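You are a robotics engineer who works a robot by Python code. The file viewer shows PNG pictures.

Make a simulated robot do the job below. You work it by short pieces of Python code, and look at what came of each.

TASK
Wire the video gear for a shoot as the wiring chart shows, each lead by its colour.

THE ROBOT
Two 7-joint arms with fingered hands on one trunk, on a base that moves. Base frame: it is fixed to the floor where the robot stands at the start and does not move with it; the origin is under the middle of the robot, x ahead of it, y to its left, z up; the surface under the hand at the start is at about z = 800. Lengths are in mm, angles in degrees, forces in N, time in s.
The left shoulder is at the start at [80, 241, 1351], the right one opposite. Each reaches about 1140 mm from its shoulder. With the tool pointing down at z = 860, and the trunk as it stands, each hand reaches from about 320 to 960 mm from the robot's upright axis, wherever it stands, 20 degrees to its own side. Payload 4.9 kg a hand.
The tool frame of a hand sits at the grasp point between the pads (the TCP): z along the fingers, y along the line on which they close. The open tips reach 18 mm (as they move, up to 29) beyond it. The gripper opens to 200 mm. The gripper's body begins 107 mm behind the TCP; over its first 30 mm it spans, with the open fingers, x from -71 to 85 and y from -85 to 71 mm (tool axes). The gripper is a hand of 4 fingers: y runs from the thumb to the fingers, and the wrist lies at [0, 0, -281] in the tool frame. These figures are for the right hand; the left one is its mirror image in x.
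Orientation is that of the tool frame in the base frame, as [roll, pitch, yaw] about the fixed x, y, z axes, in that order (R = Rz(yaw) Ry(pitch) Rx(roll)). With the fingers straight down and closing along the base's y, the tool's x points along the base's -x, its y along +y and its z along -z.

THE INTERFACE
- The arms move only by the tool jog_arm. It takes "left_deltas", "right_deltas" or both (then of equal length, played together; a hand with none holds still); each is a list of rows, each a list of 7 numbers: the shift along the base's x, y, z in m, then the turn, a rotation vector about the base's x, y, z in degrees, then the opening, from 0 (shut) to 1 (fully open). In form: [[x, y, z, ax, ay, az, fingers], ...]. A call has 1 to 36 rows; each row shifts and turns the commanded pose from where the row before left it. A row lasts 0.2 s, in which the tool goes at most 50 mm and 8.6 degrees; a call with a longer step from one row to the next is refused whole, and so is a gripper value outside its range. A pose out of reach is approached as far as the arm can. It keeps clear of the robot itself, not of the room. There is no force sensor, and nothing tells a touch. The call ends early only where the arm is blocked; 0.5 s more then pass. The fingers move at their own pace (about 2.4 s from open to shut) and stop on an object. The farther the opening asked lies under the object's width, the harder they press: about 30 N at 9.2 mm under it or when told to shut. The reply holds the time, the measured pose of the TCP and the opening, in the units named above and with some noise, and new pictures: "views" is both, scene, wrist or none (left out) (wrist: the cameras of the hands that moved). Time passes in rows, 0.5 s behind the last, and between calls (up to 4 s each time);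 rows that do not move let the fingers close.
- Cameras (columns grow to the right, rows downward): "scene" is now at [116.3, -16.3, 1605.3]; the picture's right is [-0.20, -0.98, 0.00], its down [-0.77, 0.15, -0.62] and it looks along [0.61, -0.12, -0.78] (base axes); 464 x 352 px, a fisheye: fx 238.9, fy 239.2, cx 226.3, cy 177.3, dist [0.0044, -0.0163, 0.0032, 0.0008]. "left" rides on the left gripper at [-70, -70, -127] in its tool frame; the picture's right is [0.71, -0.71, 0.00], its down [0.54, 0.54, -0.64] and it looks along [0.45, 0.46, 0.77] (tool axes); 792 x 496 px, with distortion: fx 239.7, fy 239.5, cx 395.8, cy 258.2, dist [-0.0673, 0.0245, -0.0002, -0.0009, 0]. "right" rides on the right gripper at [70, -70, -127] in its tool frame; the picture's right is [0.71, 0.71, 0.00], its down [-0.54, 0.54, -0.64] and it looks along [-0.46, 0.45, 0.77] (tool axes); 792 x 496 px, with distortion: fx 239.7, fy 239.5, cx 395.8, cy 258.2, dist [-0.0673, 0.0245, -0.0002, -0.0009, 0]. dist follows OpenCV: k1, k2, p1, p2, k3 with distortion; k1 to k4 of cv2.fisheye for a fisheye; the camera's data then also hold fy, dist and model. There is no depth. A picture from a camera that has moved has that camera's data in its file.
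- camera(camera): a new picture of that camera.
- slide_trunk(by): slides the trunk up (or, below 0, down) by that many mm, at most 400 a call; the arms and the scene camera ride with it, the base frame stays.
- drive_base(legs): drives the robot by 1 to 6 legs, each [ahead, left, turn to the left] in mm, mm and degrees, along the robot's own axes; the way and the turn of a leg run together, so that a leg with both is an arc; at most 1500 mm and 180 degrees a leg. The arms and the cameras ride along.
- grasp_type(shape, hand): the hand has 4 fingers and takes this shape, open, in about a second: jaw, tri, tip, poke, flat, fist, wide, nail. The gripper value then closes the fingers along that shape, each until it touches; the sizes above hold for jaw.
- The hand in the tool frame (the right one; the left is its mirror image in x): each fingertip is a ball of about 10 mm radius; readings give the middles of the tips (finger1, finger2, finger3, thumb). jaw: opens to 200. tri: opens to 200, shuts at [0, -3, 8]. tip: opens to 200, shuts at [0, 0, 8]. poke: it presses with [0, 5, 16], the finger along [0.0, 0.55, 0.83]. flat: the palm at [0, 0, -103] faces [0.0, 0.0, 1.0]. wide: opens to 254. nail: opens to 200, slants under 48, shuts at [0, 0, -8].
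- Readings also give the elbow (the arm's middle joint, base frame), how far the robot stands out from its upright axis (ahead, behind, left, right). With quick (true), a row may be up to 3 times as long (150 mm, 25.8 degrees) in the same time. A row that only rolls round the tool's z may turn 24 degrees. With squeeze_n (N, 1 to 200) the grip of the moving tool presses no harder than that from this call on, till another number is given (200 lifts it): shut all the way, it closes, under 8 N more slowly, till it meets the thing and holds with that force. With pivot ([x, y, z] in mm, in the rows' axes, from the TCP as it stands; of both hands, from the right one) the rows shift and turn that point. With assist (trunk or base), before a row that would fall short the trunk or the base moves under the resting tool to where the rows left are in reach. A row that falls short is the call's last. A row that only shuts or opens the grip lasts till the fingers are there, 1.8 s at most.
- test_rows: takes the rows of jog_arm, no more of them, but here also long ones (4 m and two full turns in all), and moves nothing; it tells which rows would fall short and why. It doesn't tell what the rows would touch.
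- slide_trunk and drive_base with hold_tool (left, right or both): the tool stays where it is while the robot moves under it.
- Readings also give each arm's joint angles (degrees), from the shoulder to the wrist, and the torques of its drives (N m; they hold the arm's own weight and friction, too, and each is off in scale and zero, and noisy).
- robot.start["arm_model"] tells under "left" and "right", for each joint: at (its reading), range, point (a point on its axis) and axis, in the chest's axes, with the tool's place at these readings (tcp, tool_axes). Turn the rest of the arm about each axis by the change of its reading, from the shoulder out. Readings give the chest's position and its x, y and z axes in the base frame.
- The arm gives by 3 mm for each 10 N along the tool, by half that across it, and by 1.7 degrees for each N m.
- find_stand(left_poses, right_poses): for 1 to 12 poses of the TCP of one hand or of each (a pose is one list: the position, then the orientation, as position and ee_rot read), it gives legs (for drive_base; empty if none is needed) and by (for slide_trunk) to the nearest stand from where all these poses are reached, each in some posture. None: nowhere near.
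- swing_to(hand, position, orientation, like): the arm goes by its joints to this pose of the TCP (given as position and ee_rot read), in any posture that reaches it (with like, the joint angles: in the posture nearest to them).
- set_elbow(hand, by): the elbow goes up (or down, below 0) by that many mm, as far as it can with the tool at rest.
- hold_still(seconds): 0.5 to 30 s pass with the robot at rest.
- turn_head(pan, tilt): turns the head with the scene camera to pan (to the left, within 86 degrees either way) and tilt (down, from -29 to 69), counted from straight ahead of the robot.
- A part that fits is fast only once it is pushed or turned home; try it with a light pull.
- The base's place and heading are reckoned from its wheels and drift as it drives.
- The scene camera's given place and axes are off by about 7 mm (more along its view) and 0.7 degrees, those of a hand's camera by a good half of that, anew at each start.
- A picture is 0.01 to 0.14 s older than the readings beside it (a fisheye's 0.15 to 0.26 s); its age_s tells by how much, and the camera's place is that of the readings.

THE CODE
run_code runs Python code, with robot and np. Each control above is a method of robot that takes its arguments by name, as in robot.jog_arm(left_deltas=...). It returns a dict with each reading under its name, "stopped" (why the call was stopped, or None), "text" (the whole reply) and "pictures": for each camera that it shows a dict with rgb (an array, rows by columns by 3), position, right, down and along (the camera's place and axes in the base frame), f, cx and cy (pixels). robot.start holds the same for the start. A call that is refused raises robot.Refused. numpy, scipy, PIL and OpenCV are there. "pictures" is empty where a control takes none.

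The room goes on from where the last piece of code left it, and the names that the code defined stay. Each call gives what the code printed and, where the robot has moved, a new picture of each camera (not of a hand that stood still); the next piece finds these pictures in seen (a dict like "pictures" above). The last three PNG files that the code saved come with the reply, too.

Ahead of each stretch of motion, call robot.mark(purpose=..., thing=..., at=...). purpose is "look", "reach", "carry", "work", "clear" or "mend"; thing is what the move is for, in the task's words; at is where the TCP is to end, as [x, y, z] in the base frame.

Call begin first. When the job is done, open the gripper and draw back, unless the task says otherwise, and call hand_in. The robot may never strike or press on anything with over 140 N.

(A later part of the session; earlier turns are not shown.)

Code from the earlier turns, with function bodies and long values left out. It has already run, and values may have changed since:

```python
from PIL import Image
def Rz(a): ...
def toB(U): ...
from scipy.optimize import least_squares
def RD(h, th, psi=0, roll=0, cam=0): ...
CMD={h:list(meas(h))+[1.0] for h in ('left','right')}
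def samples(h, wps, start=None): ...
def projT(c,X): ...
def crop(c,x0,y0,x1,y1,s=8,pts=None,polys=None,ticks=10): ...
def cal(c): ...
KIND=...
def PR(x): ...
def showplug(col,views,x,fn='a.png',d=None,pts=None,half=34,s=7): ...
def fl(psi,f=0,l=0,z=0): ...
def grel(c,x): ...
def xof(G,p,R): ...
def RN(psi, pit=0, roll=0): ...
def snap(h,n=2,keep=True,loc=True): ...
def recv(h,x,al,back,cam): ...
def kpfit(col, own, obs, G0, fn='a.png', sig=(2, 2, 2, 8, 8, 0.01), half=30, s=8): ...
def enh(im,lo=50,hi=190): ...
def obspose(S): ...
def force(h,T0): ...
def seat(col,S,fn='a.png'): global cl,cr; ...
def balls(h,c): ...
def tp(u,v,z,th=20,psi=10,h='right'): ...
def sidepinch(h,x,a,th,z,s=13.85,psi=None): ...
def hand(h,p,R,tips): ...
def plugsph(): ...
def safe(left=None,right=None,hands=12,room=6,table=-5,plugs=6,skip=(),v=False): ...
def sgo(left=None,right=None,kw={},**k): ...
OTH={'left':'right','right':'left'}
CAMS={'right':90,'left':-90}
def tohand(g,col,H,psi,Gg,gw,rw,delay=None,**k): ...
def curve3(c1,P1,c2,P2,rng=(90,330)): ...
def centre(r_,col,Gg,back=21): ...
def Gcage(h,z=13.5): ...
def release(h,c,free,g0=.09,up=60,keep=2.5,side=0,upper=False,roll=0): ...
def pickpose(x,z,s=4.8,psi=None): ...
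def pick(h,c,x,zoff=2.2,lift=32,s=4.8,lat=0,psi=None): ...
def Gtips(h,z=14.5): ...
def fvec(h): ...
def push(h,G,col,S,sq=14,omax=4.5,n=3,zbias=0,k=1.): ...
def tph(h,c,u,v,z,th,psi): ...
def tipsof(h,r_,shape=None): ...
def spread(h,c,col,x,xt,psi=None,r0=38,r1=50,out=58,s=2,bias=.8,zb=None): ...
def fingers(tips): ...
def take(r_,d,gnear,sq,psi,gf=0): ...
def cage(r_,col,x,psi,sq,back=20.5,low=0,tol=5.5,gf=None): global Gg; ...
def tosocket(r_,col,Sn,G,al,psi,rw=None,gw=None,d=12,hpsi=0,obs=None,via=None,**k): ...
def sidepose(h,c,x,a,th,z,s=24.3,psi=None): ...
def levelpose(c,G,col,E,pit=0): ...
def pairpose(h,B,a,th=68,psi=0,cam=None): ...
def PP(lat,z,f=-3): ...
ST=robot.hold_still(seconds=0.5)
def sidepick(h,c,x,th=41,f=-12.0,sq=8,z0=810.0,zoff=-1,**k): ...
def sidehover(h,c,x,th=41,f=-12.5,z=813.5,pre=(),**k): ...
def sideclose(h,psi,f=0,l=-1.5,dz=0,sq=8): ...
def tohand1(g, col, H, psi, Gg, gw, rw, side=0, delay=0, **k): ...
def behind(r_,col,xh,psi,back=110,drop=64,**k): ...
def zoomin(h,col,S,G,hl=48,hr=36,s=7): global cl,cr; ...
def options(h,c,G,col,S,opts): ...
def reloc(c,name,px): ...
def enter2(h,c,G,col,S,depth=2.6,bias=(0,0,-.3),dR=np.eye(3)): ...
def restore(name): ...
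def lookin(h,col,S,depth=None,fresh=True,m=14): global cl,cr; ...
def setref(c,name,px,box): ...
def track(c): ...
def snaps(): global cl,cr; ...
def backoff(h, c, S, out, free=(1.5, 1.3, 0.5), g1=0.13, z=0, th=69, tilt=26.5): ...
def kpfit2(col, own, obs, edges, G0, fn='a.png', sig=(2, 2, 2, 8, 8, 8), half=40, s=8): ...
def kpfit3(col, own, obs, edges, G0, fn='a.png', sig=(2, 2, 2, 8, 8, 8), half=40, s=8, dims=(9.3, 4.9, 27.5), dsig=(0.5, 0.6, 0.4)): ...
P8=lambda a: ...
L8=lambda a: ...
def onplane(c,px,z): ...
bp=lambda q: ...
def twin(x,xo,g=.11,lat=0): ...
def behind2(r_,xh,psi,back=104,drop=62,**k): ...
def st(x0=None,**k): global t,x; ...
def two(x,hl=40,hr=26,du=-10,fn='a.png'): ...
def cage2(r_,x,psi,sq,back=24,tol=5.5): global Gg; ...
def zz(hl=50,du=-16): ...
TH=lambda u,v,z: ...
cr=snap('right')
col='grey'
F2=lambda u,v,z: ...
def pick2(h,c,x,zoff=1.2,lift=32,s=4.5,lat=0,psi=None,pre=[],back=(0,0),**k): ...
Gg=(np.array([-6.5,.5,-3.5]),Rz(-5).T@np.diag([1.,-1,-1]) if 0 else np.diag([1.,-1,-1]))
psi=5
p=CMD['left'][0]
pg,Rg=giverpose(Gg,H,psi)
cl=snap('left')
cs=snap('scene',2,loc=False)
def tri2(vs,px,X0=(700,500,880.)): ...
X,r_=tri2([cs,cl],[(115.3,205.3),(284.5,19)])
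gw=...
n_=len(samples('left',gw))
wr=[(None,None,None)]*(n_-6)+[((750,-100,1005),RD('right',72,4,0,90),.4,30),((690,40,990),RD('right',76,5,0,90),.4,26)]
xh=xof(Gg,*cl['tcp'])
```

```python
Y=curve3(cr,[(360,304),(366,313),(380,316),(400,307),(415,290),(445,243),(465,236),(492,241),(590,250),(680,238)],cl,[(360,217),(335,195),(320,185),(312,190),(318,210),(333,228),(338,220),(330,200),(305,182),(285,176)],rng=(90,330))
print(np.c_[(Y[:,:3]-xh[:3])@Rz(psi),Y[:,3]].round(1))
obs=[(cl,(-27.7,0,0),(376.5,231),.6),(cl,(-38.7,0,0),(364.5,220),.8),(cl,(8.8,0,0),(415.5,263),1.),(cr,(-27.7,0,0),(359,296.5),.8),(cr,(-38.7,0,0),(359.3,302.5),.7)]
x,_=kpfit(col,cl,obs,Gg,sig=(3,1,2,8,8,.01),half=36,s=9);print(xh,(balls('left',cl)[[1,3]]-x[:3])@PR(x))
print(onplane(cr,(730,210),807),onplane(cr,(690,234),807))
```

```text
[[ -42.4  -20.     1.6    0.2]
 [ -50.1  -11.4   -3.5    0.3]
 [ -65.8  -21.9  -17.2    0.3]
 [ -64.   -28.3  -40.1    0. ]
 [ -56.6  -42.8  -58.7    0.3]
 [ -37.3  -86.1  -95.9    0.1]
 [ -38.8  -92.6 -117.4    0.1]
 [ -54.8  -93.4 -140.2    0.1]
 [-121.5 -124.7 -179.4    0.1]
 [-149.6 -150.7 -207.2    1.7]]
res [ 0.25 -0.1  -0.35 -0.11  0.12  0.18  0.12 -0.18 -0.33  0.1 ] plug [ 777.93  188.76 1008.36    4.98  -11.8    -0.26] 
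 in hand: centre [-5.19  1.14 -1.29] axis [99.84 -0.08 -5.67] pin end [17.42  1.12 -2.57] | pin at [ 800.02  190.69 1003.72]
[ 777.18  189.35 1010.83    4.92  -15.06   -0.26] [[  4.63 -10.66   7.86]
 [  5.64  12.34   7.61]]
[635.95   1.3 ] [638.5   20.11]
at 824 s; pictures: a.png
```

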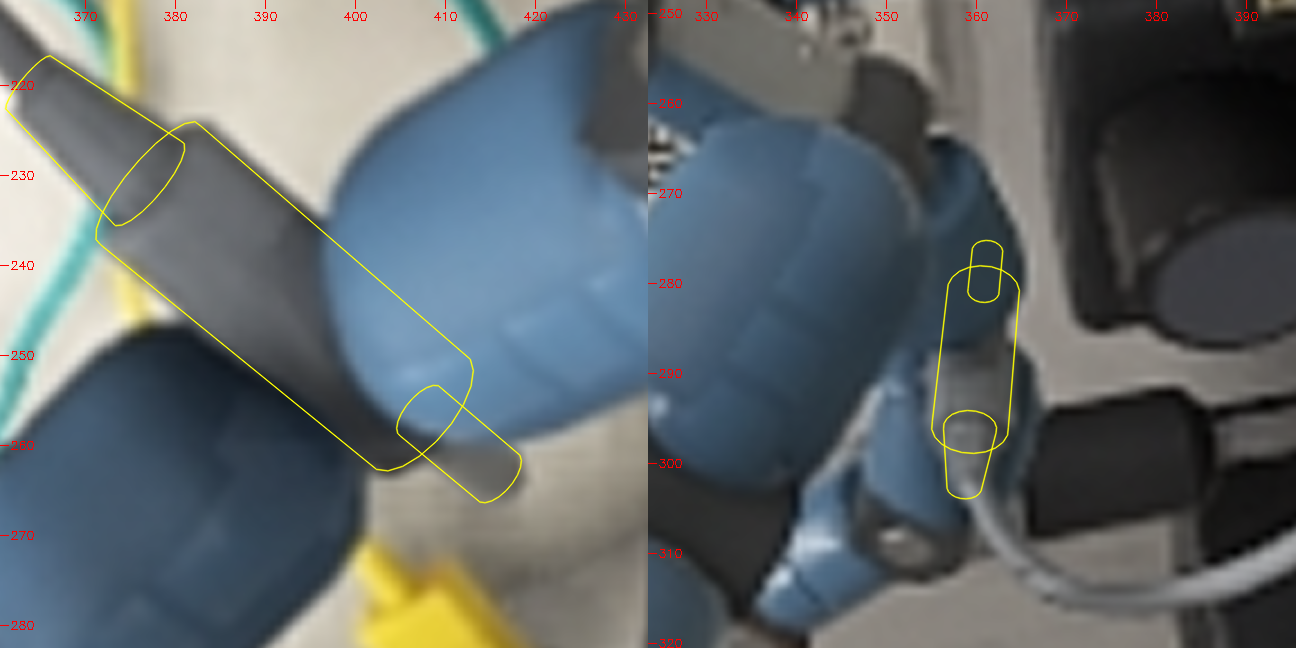

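```python
Gg=grel(cl,x+[0,0,.7,0,-1,0]);xh=xof(Gg,*cl['tcp']);psi=5
def behind2(r_,xh,psi,back=104,drop=62,side=0,g=.4,**k):
    pr,Rr=recv(r_,np.r_[xh[:3],psi,-15,0],15,20.5,CAMS[r_]);p1=pr-back*Rr[:,2]+fl(psi,0,side,-drop);p0=CMD[r_][0]
    robot.mark(purpose='reach',thing=col+' plug, from the other hand',at=toB(pr).tolist())
    sgo(**{r_:[(np.r_[(.7*p0+.3*p1)[:2],p1[2]],None,g,20),(p1,RD(r_,77,psi,0,CAMS[r_]),g,24,6),(pr-62*Rr[:,2]+fl(psi,0,side,0),Rr,g-.02,22,4.7)]},kw=dict(quiet=True),hands=6,**k);C=snaps()
    x=xof(Gg,*C[OTH[r_]]['tcp']);showplug(col,[C[OTH[r_]],C[r_]],x,half=36,s=9);return x
x=behind2('right',xh,psi,back=108,side=-11,g=.44)
```

```text
{'b:hands': (10.7, 4, 0, 43)} 11 rows
left off [-1.25 -1.37  1.22] [-0.48  0.46  0.  ] 4 sockets
right off [ 1.21 -0.92  0.21] [-0.21 -0.03 -0.23] 4 sockets
at 828 s; pictures: scene, right, a.png
```

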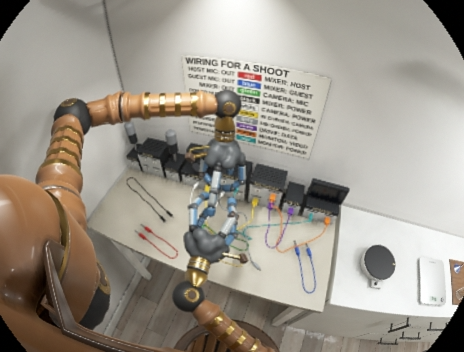

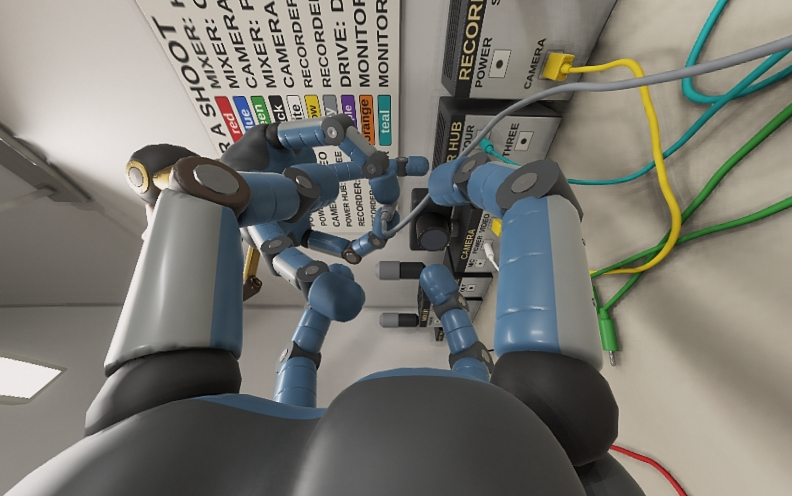

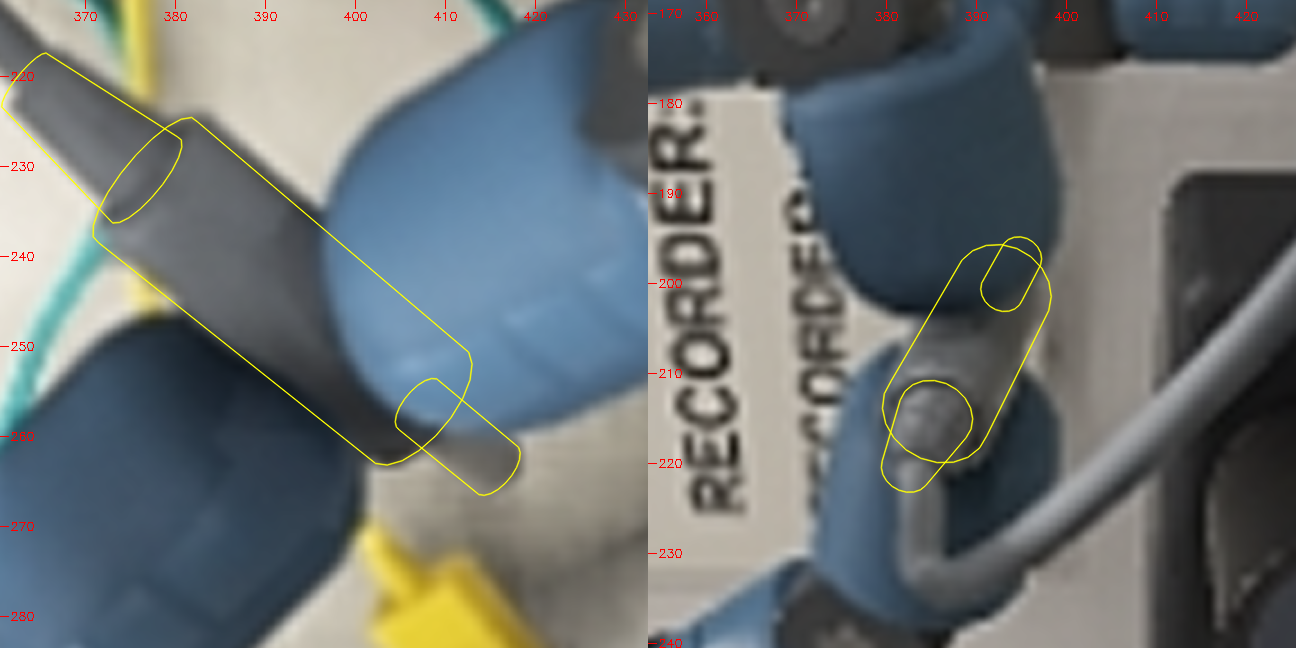

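```python
def cage2(r_,x,psi,back=24,tol=5.5,side=0):
    global Gg
    g=OTH[r_];c={'left':cl,'right':cr};Gg=grel(c[g],x);g1=.17 if KIND[col]=='jack' else .155
    Rr=RD(r_,90,psi,0,CAMS[r_]);pr=x[:3]+PR(x)[:,0]*(13.85-back)-8*Rr[:,2]-c[r_]['off']*[.6,1,1]-Rr[:,2]*1.2-[0,0,.8]
    w=[(pr+fl(psi,-32,side*.8,0),Rr,g1+.18,20),(pr+fl(psi,-12,side*.15,0),Rr,g1+.06,11),(pr,Rr,g1,7)]
    robot.mark(purpose='reach',thing=col+' plug, from the other hand',at=toB(pr).tolist())
    sgo(**{r_:w},hands=-3,kw=dict(quiet=True));d=centre(r_,col,Gg,back);assert np.linalg.norm(d)<tol
    return d
d=cage2('right',x+[0,0,-.3,0,.5,0],psi,back=25,side=-11)
```

```text
{'b:hands': (4.0, 5, 20, 54)} 6 rows
left off [-1.11 -1.3   1.16] [-0.48  0.47 -0.  ] 4 sockets
right off [1.17 0.11 0.16] [-0.25 -0.03 -0.21] 3 sockets
ring error [ 0.09 -1.19  0.82] [[24.9, 0.1, 8.4], [0.4, 26.1, 8.2], [-26.0, -0.2, 8.6], [-0.1, -25.1, 8.2]]
at 830 s; pictures: scene, right, a.png
```

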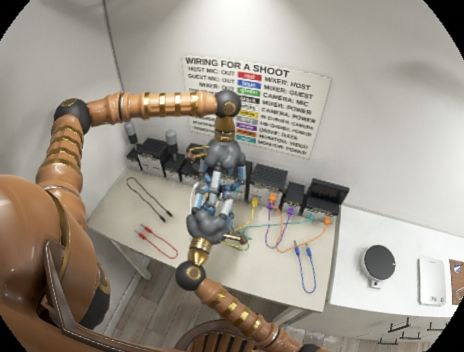

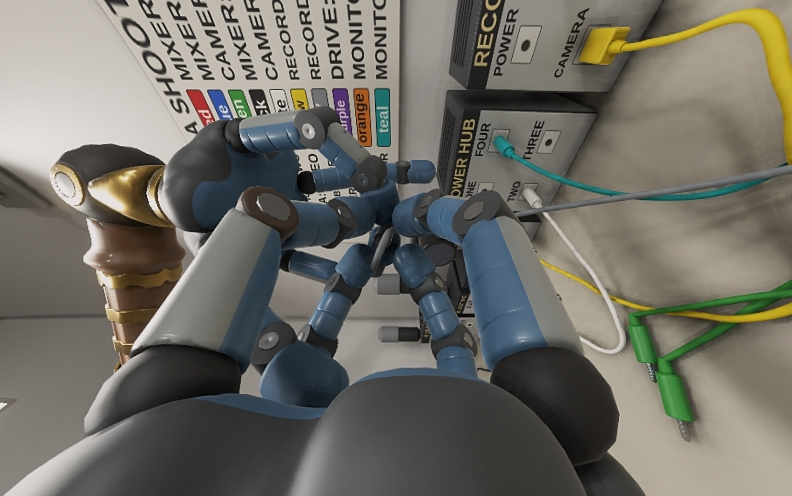

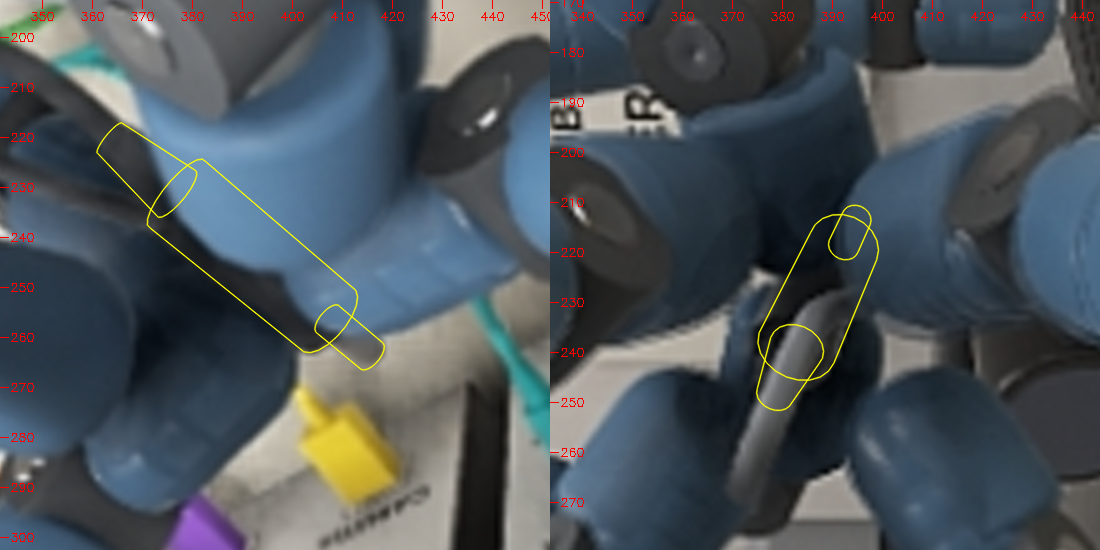

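```python
cl=snap('left',4);cr=snap('right',4)
Image.fromarray(np.hstack([enh(crop(cal(cl),300,170,420,290,7,ticks=10),0,130),enh(crop(cal(cr),350,180,470,300,7,ticks=10),0,150)])).save('a.png')
x=xof(Gg,*cl['tcp']);print((balls('right',cr)-x[:3])@Rz(psi))
```

```text
left off [-1.06 -1.35  1.09] [-0.48  0.47  0.  ] 4 sockets
right off [1.04 0.16 0.2 ] [-0.25 -0.03 -0.2 ] 3 sockets
[[-11.51 -16.59 -15.81]
 [-11.59  19.12 -17.03]
 [-11.19  19.35  20.23]
 [-11.72 -16.57  19.68]]
at 831 s; pictures: a.png
```

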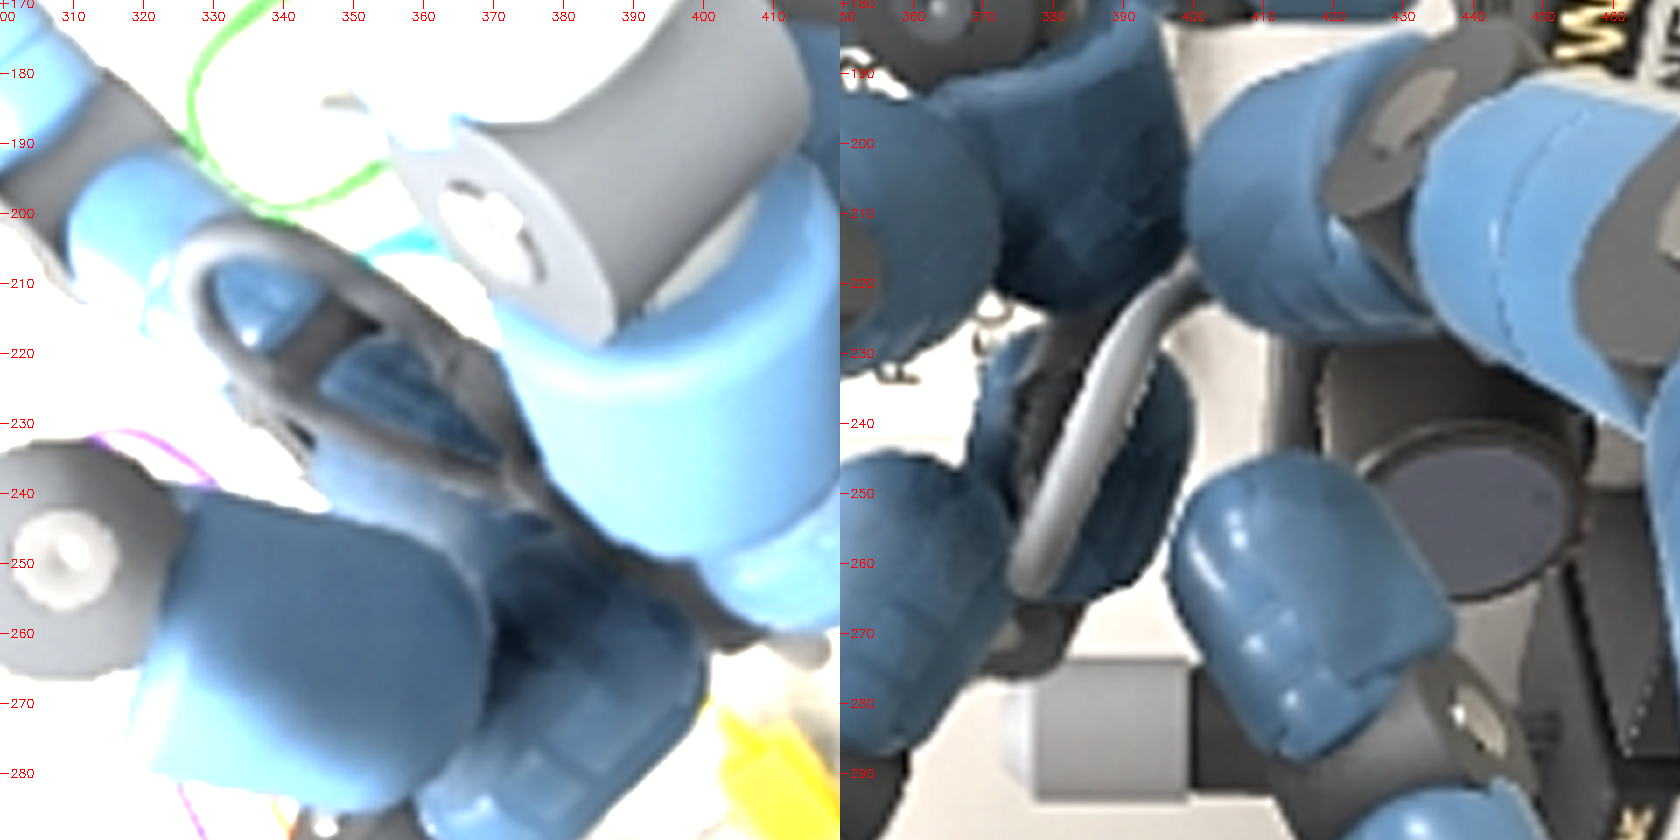

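```python
pr,Rr,_=CMD['right'];pr=pr+d
robot.mark(purpose='mend',thing='grey cord, caught on a fingertip',at=toB(pr+fl(psi,-66,-13,6)).tolist())
sgo(right=[(pr+fl(psi,-25,-3,0),Rr,.24,14),(pr+fl(psi,-66,-13,6),Rr,.44,15),(None,None,.44)],hands=-3,kw=dict(quiet=True))
cl=snap('left',3);cr=snap('right',3)
Image.fromarray(np.hstack([enh(crop(cal(cl),260,130,420,290,5,ticks=10),0,200),enh(crop(cal(cr),350,120,510,280,5,ticks=10),0,200)])).save('a.png')
x=xof(Gg,*cl['tcp']);print((balls('right',cr)-x[:3])@Rz(psi))
```

```text
{'b:hands': (5.8, 4, 8, 38)} 6 rows
left off [-0.82 -1.3   0.75] [-0.48  0.46  0.  ] 4 sockets
right off [3.03 1.87 0.66] [-0.25  0.05 -0.16] 3 sockets
[[-75.31 -49.5  -28.59]
 [-74.49  26.37 -29.13]
 [-74.3   26.9   47.73]
 [-74.31 -48.27  46.57]]
at 832 s; pictures: scene, right, a.png
```

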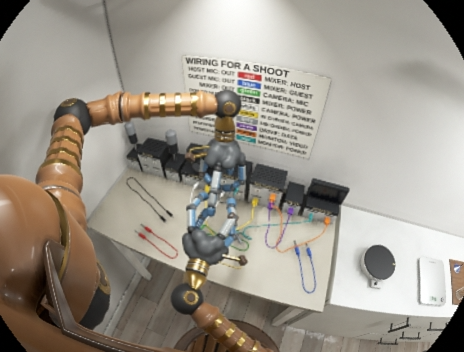

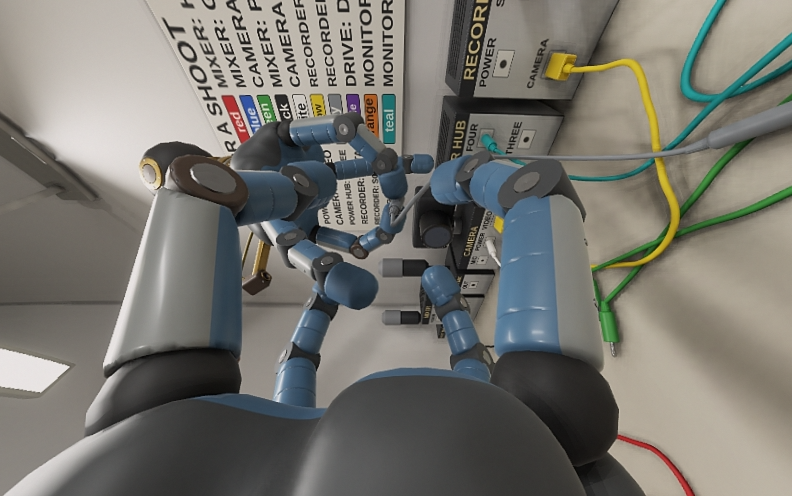

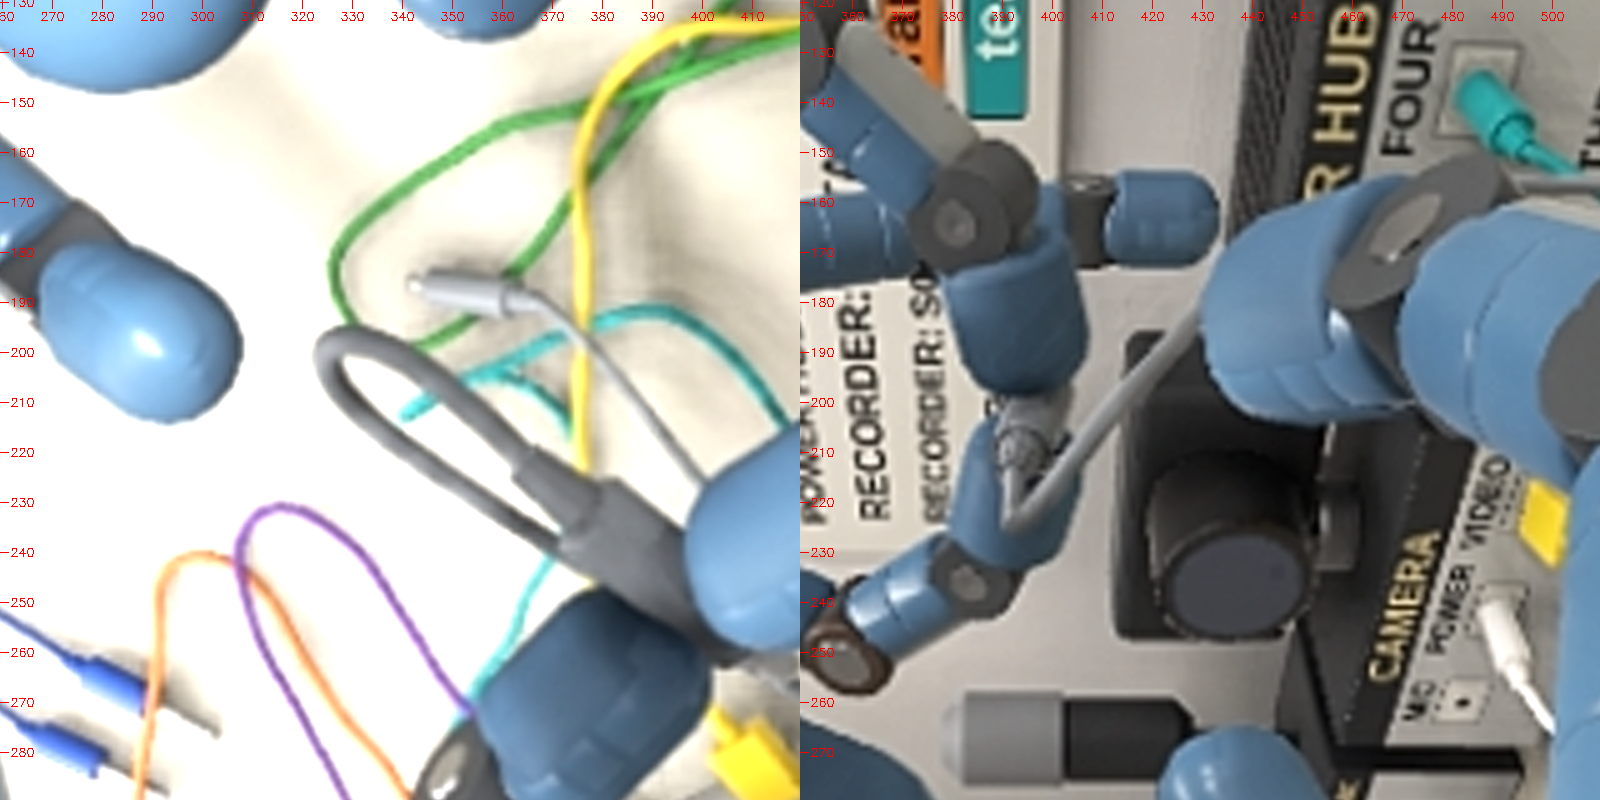

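```python
P2=[(360,219),(345,204),(333,197),(324,199),(327,208),(345,223),(370,239),(395,252),(415,262)]
Y=curve3(cr,[(392,226),(396,222),(405,213),(415,199),(429,183)],cl,P2,rng=(90,330))
print(np.c_[(Y[:,:3]-x[:3])@Rz(psi),Y[:,3]].round(1))
Y2=curve3(cr,[(495,156),(540,157),(600,157),(650,155),(690,148),(712,141),(750,125),(780,114)],cl,[(415,250),(400,225),(385,205),(375,194),(365,189),(345,186),(338,186)],rng=(90,330))
print(np.c_[(Y2[:,:3]-x[:3])@Rz(psi),Y2].round(1))
cs=snap('scene',3,loc=False);Image.fromarray(cs['rgb'][150:290,170:310]).resize((1120,1120),Image.LANCZOS).save('c.png')
```

```text
[[-46.9  -3.8   4.8   0.6]
 [-49.   -8.8   1.7   0.2]
 [-49.1 -16.9  -5.1   0.1]
 [-36.6 -22.4 -13.3   0.3]
 [-10.6 -25.  -27.    0.2]]
[[  39.9  -34.2  -99.7  820.7  157.6  909.1    0.2]
 [  16.1  -41.4 -133.   797.6  148.3  875.7    0.3]
 [ -11.2  -50.7 -167.7  771.2  136.7  841.     0.3]
 [ -69.8  -68.9 -146.7  714.4  113.4  862.     0.1]
 [ -44.7  -66.2 -196.4  739.2  118.3  812.3    0. ]
 [ -56.8  -72.7 -191.2  727.7  110.8  817.6    0. ]
 [ -34.9  -76.  -232.1  749.8  109.4  776.6    0.1]
 [ -73.5  -86.5 -188.2  712.2   95.5  820.5    0.1]]
at 832 s; pictures: c.png
```

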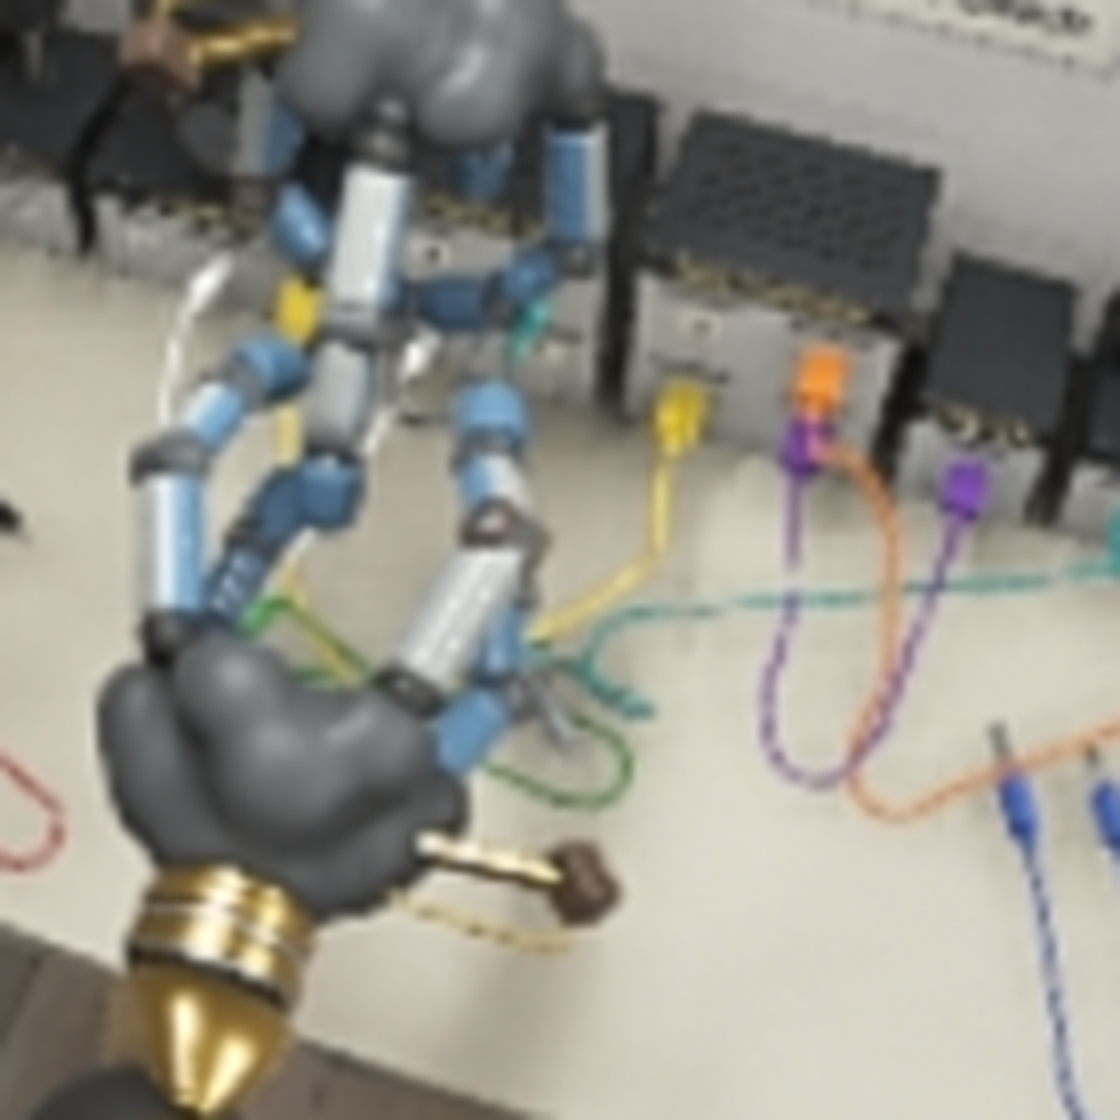

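```python
o_=-cr['off']*[.5,.6,.5];pc=x[:3]+PR(x)[:,0]*(13.85-25)-8*Rr[:,2]+o_
w=[(pc+fl(psi,-64,7,-8),Rr,.14,10),(None,None,.14),(None,None,.14),(pc+fl(psi,-24,6,-7),Rr,.14,10),(pc+fl(psi,-11,3.5,-4.5),Rr,.14,7),(pc+fl(psi,-1,0,-.8),Rr,.14,5)]
robot.mark(purpose='reach',thing='grey plug, from the other hand',at=toB(pc).tolist())
sgo(right=w,hands=-3,kw=dict(quiet=True));d=centre('right',col,Gg,25)
Image.fromarray(np.hstack([enh(crop(cal(cl),300,170,420,290,7,ticks=10),0,130),enh(crop(cal(cr),350,170,470,290,7,ticks=10),0,150)])).save('b.png')
```

```text
{'b:hands': (0.1, 0, 4, 41)} 15 rows
left off [-0.28 -1.59  0.77] [-0.45  0.48  0.09] 4 sockets
right off [-0.14  0.73  0.53] [-0.27 -0.1  -0.24] 3 sockets
ring error [-0.37 -0.49  3.2 ] [[23.9, 0.2, 8.0], [-0.7, 24.1, 7.5], [-24.3, -0.1, 8.0], [0.1, -22.6, 7.9]]
at 836 s; pictures: scene, right, a.png, b.png
```

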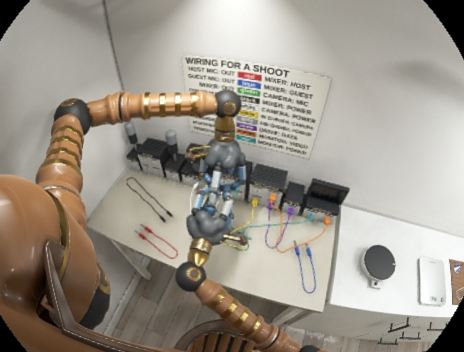

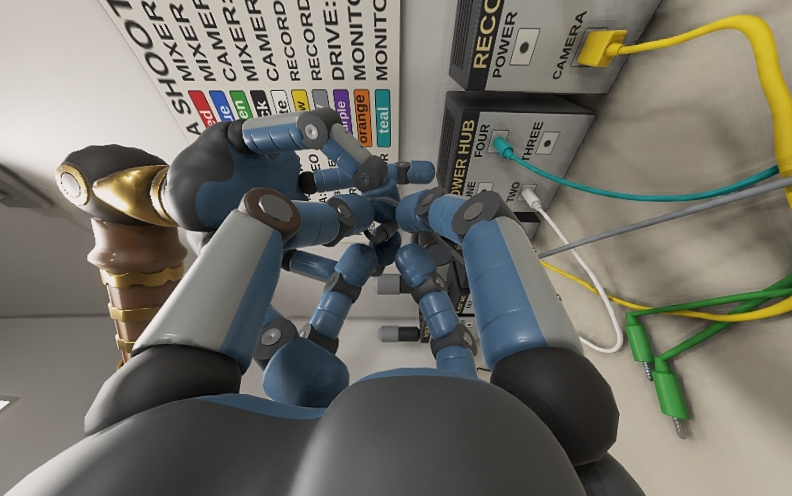

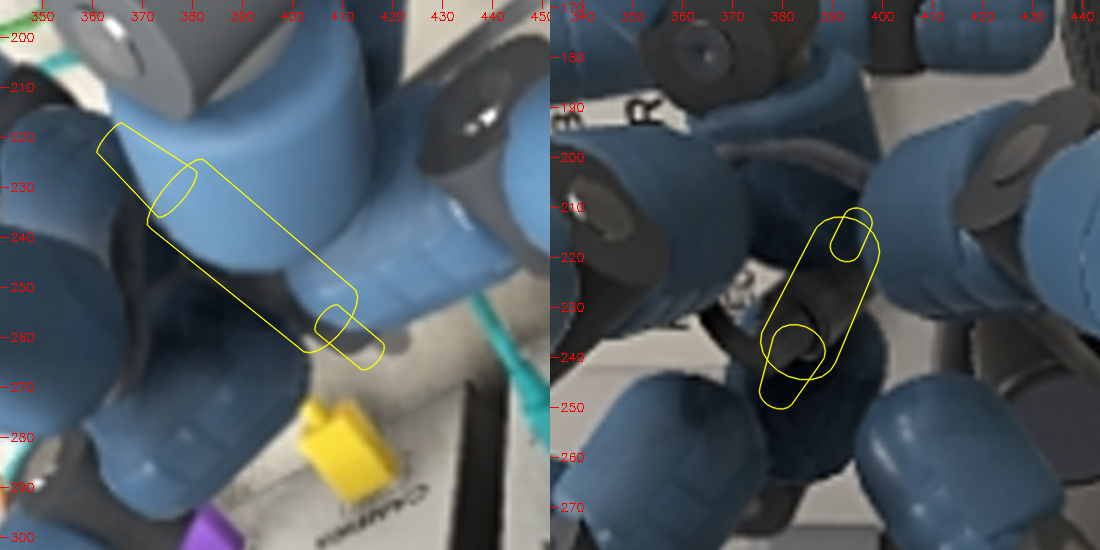

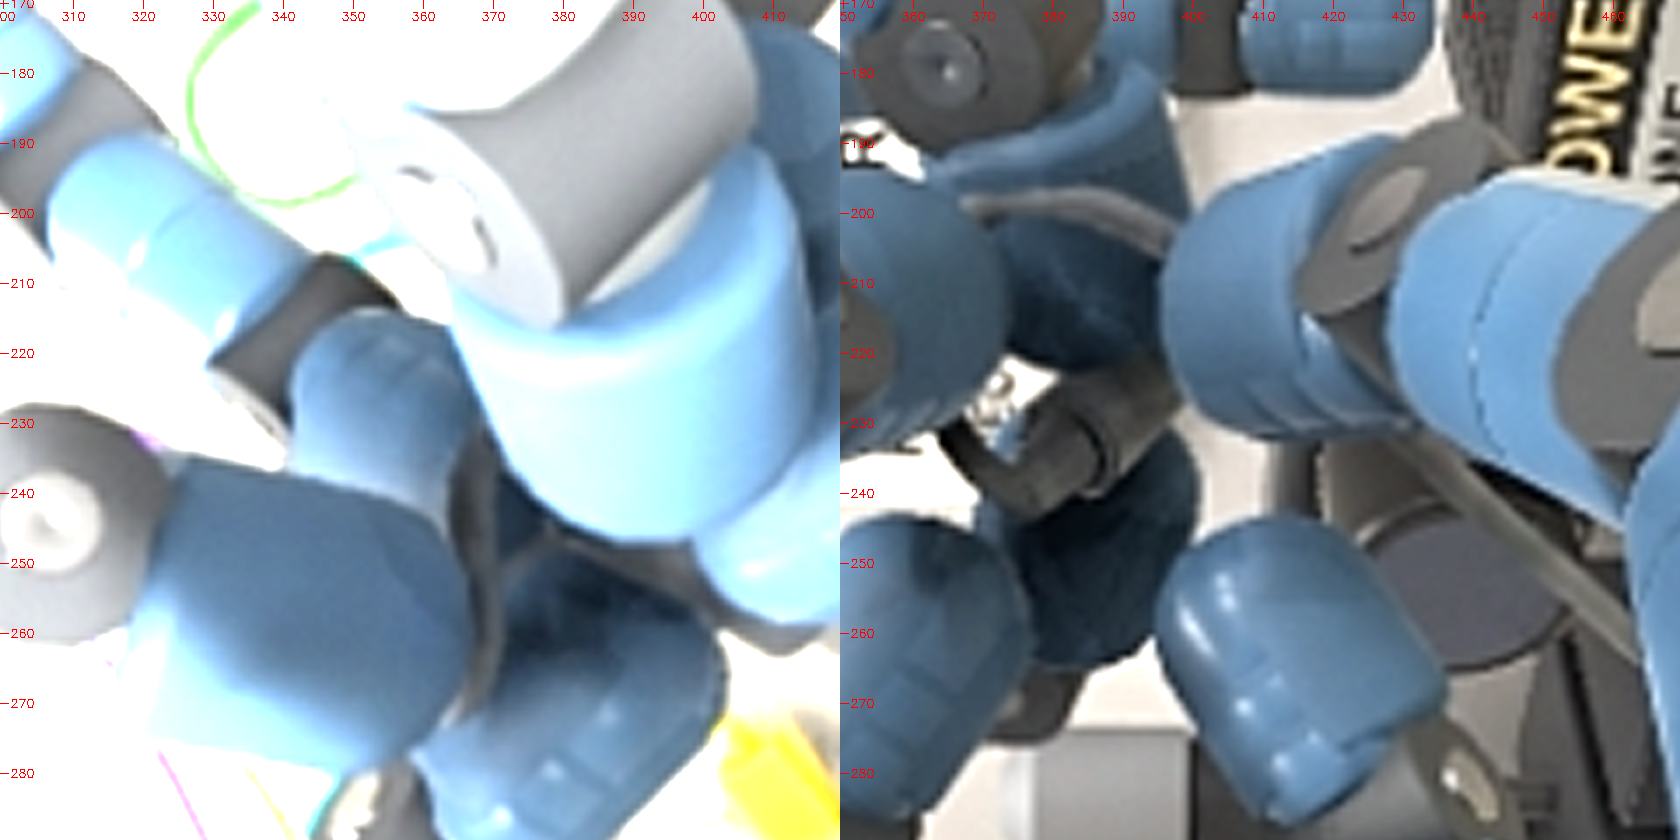

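```python
robot.mark(purpose='mend',thing='grey cord, caught on a fingertip',at=toB(pc+fl(psi,-100,0,-30)).tolist())
sgo(right=[(pc+fl(psi,-30,2,-3),Rr,.16,10),(pc+fl(psi,-65,2,-6),Rr,.3,14),(pc+fl(psi,-105,-8,-45),RD('right',80,psi,0,90),.4,20)],hands=-3,kw=dict(quiet=True))
cl=snap('left',3);cr=snap('right',3);print(ST['left_finger_gap'])
Image.fromarray(np.hstack([enh(crop(cal(cl),300,160,460,320,5,ticks=10),0,200),enh(crop(cal(cr),300,130,460,290,5,ticks=10),0,200)])).save('a.png')
```

```text
{'b:hands': (11.8, 7, 0, 37)} 9 rows
left off [-1.21 -1.27  1.23] [-0.49  0.46 -0.  ] 4 sockets
right off [ 0.65  0.15 -0.2 ] [-0.07 -0.09 -0.11] 5 sockets
5.8
at 838 s; pictures: scene, right, a.png
```

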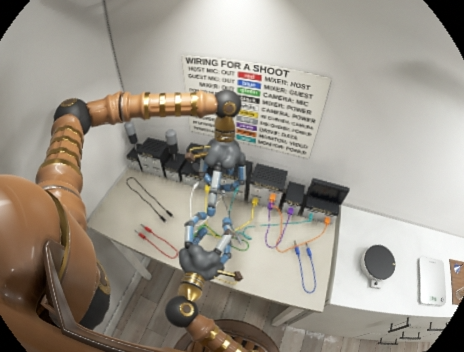

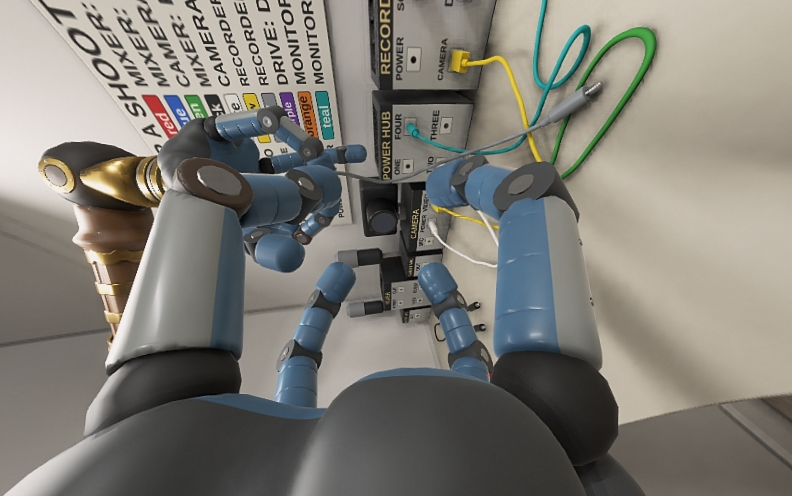

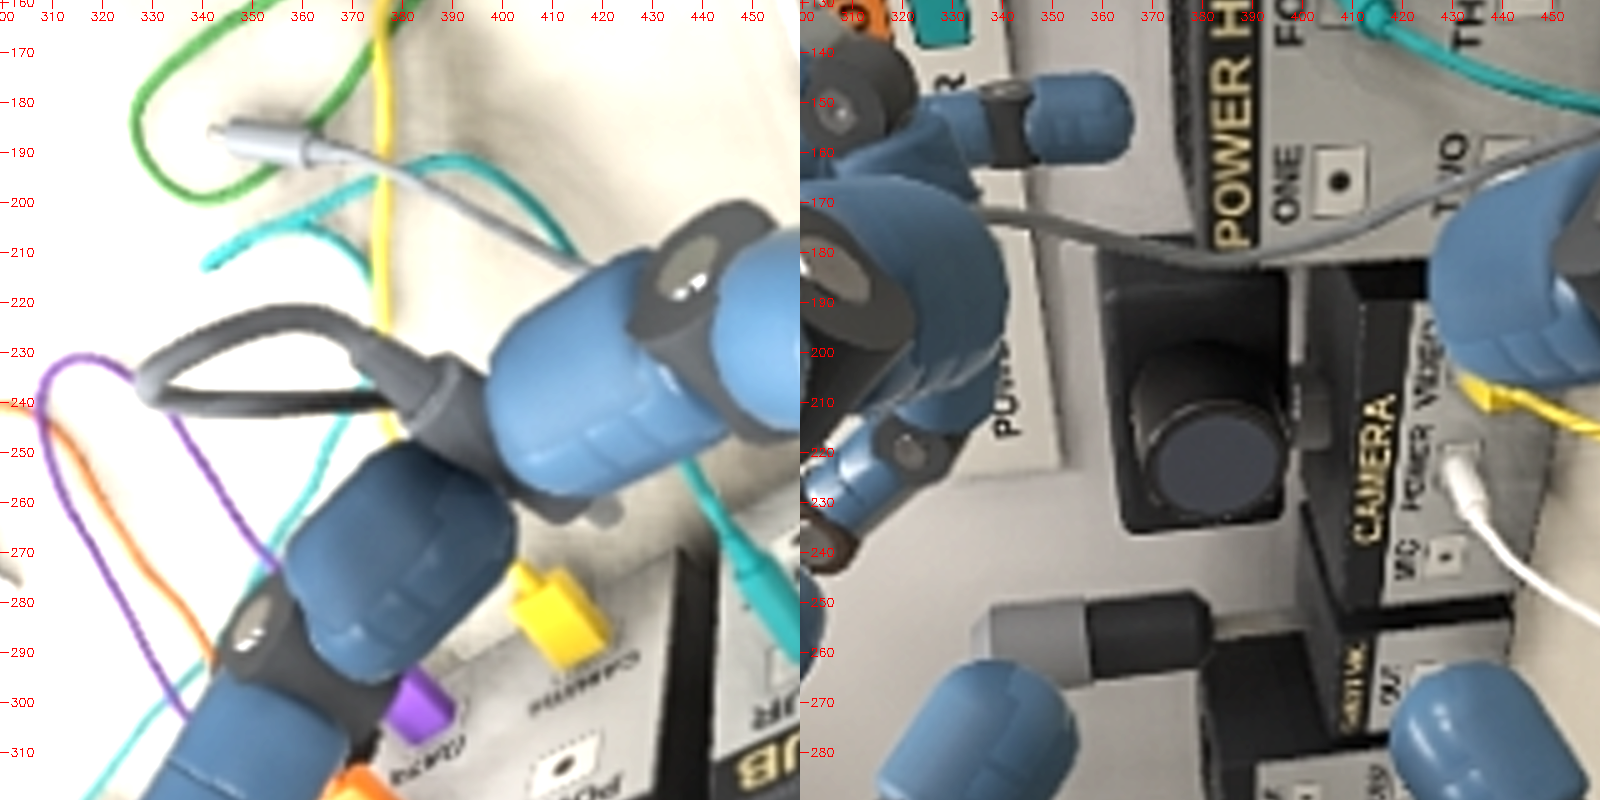

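```python
import inspect
cl=snap('left');cr=snap('right');cs=snap('scene')
Image.fromarray(cl['rgb']).resize((1584,992),Image.BICUBIC).save('a.png')
Image.fromarray(cr['rgb']).resize((1584,992),Image.BICUBIC).save('b.png')
Image.fromarray(cs['rgb']).resize((1392,1056),Image.BICUBIC).save('c.png')
```

```text
left off [-1.2  -1.3   1.22] [-0.49  0.46 -0.  ] 4 sockets
right off [ 0.65  0.16 -0.19] [-0.07 -0.09 -0.11] 5 sockets
at 838 s; pictures: a.png, b.png, c.png
```

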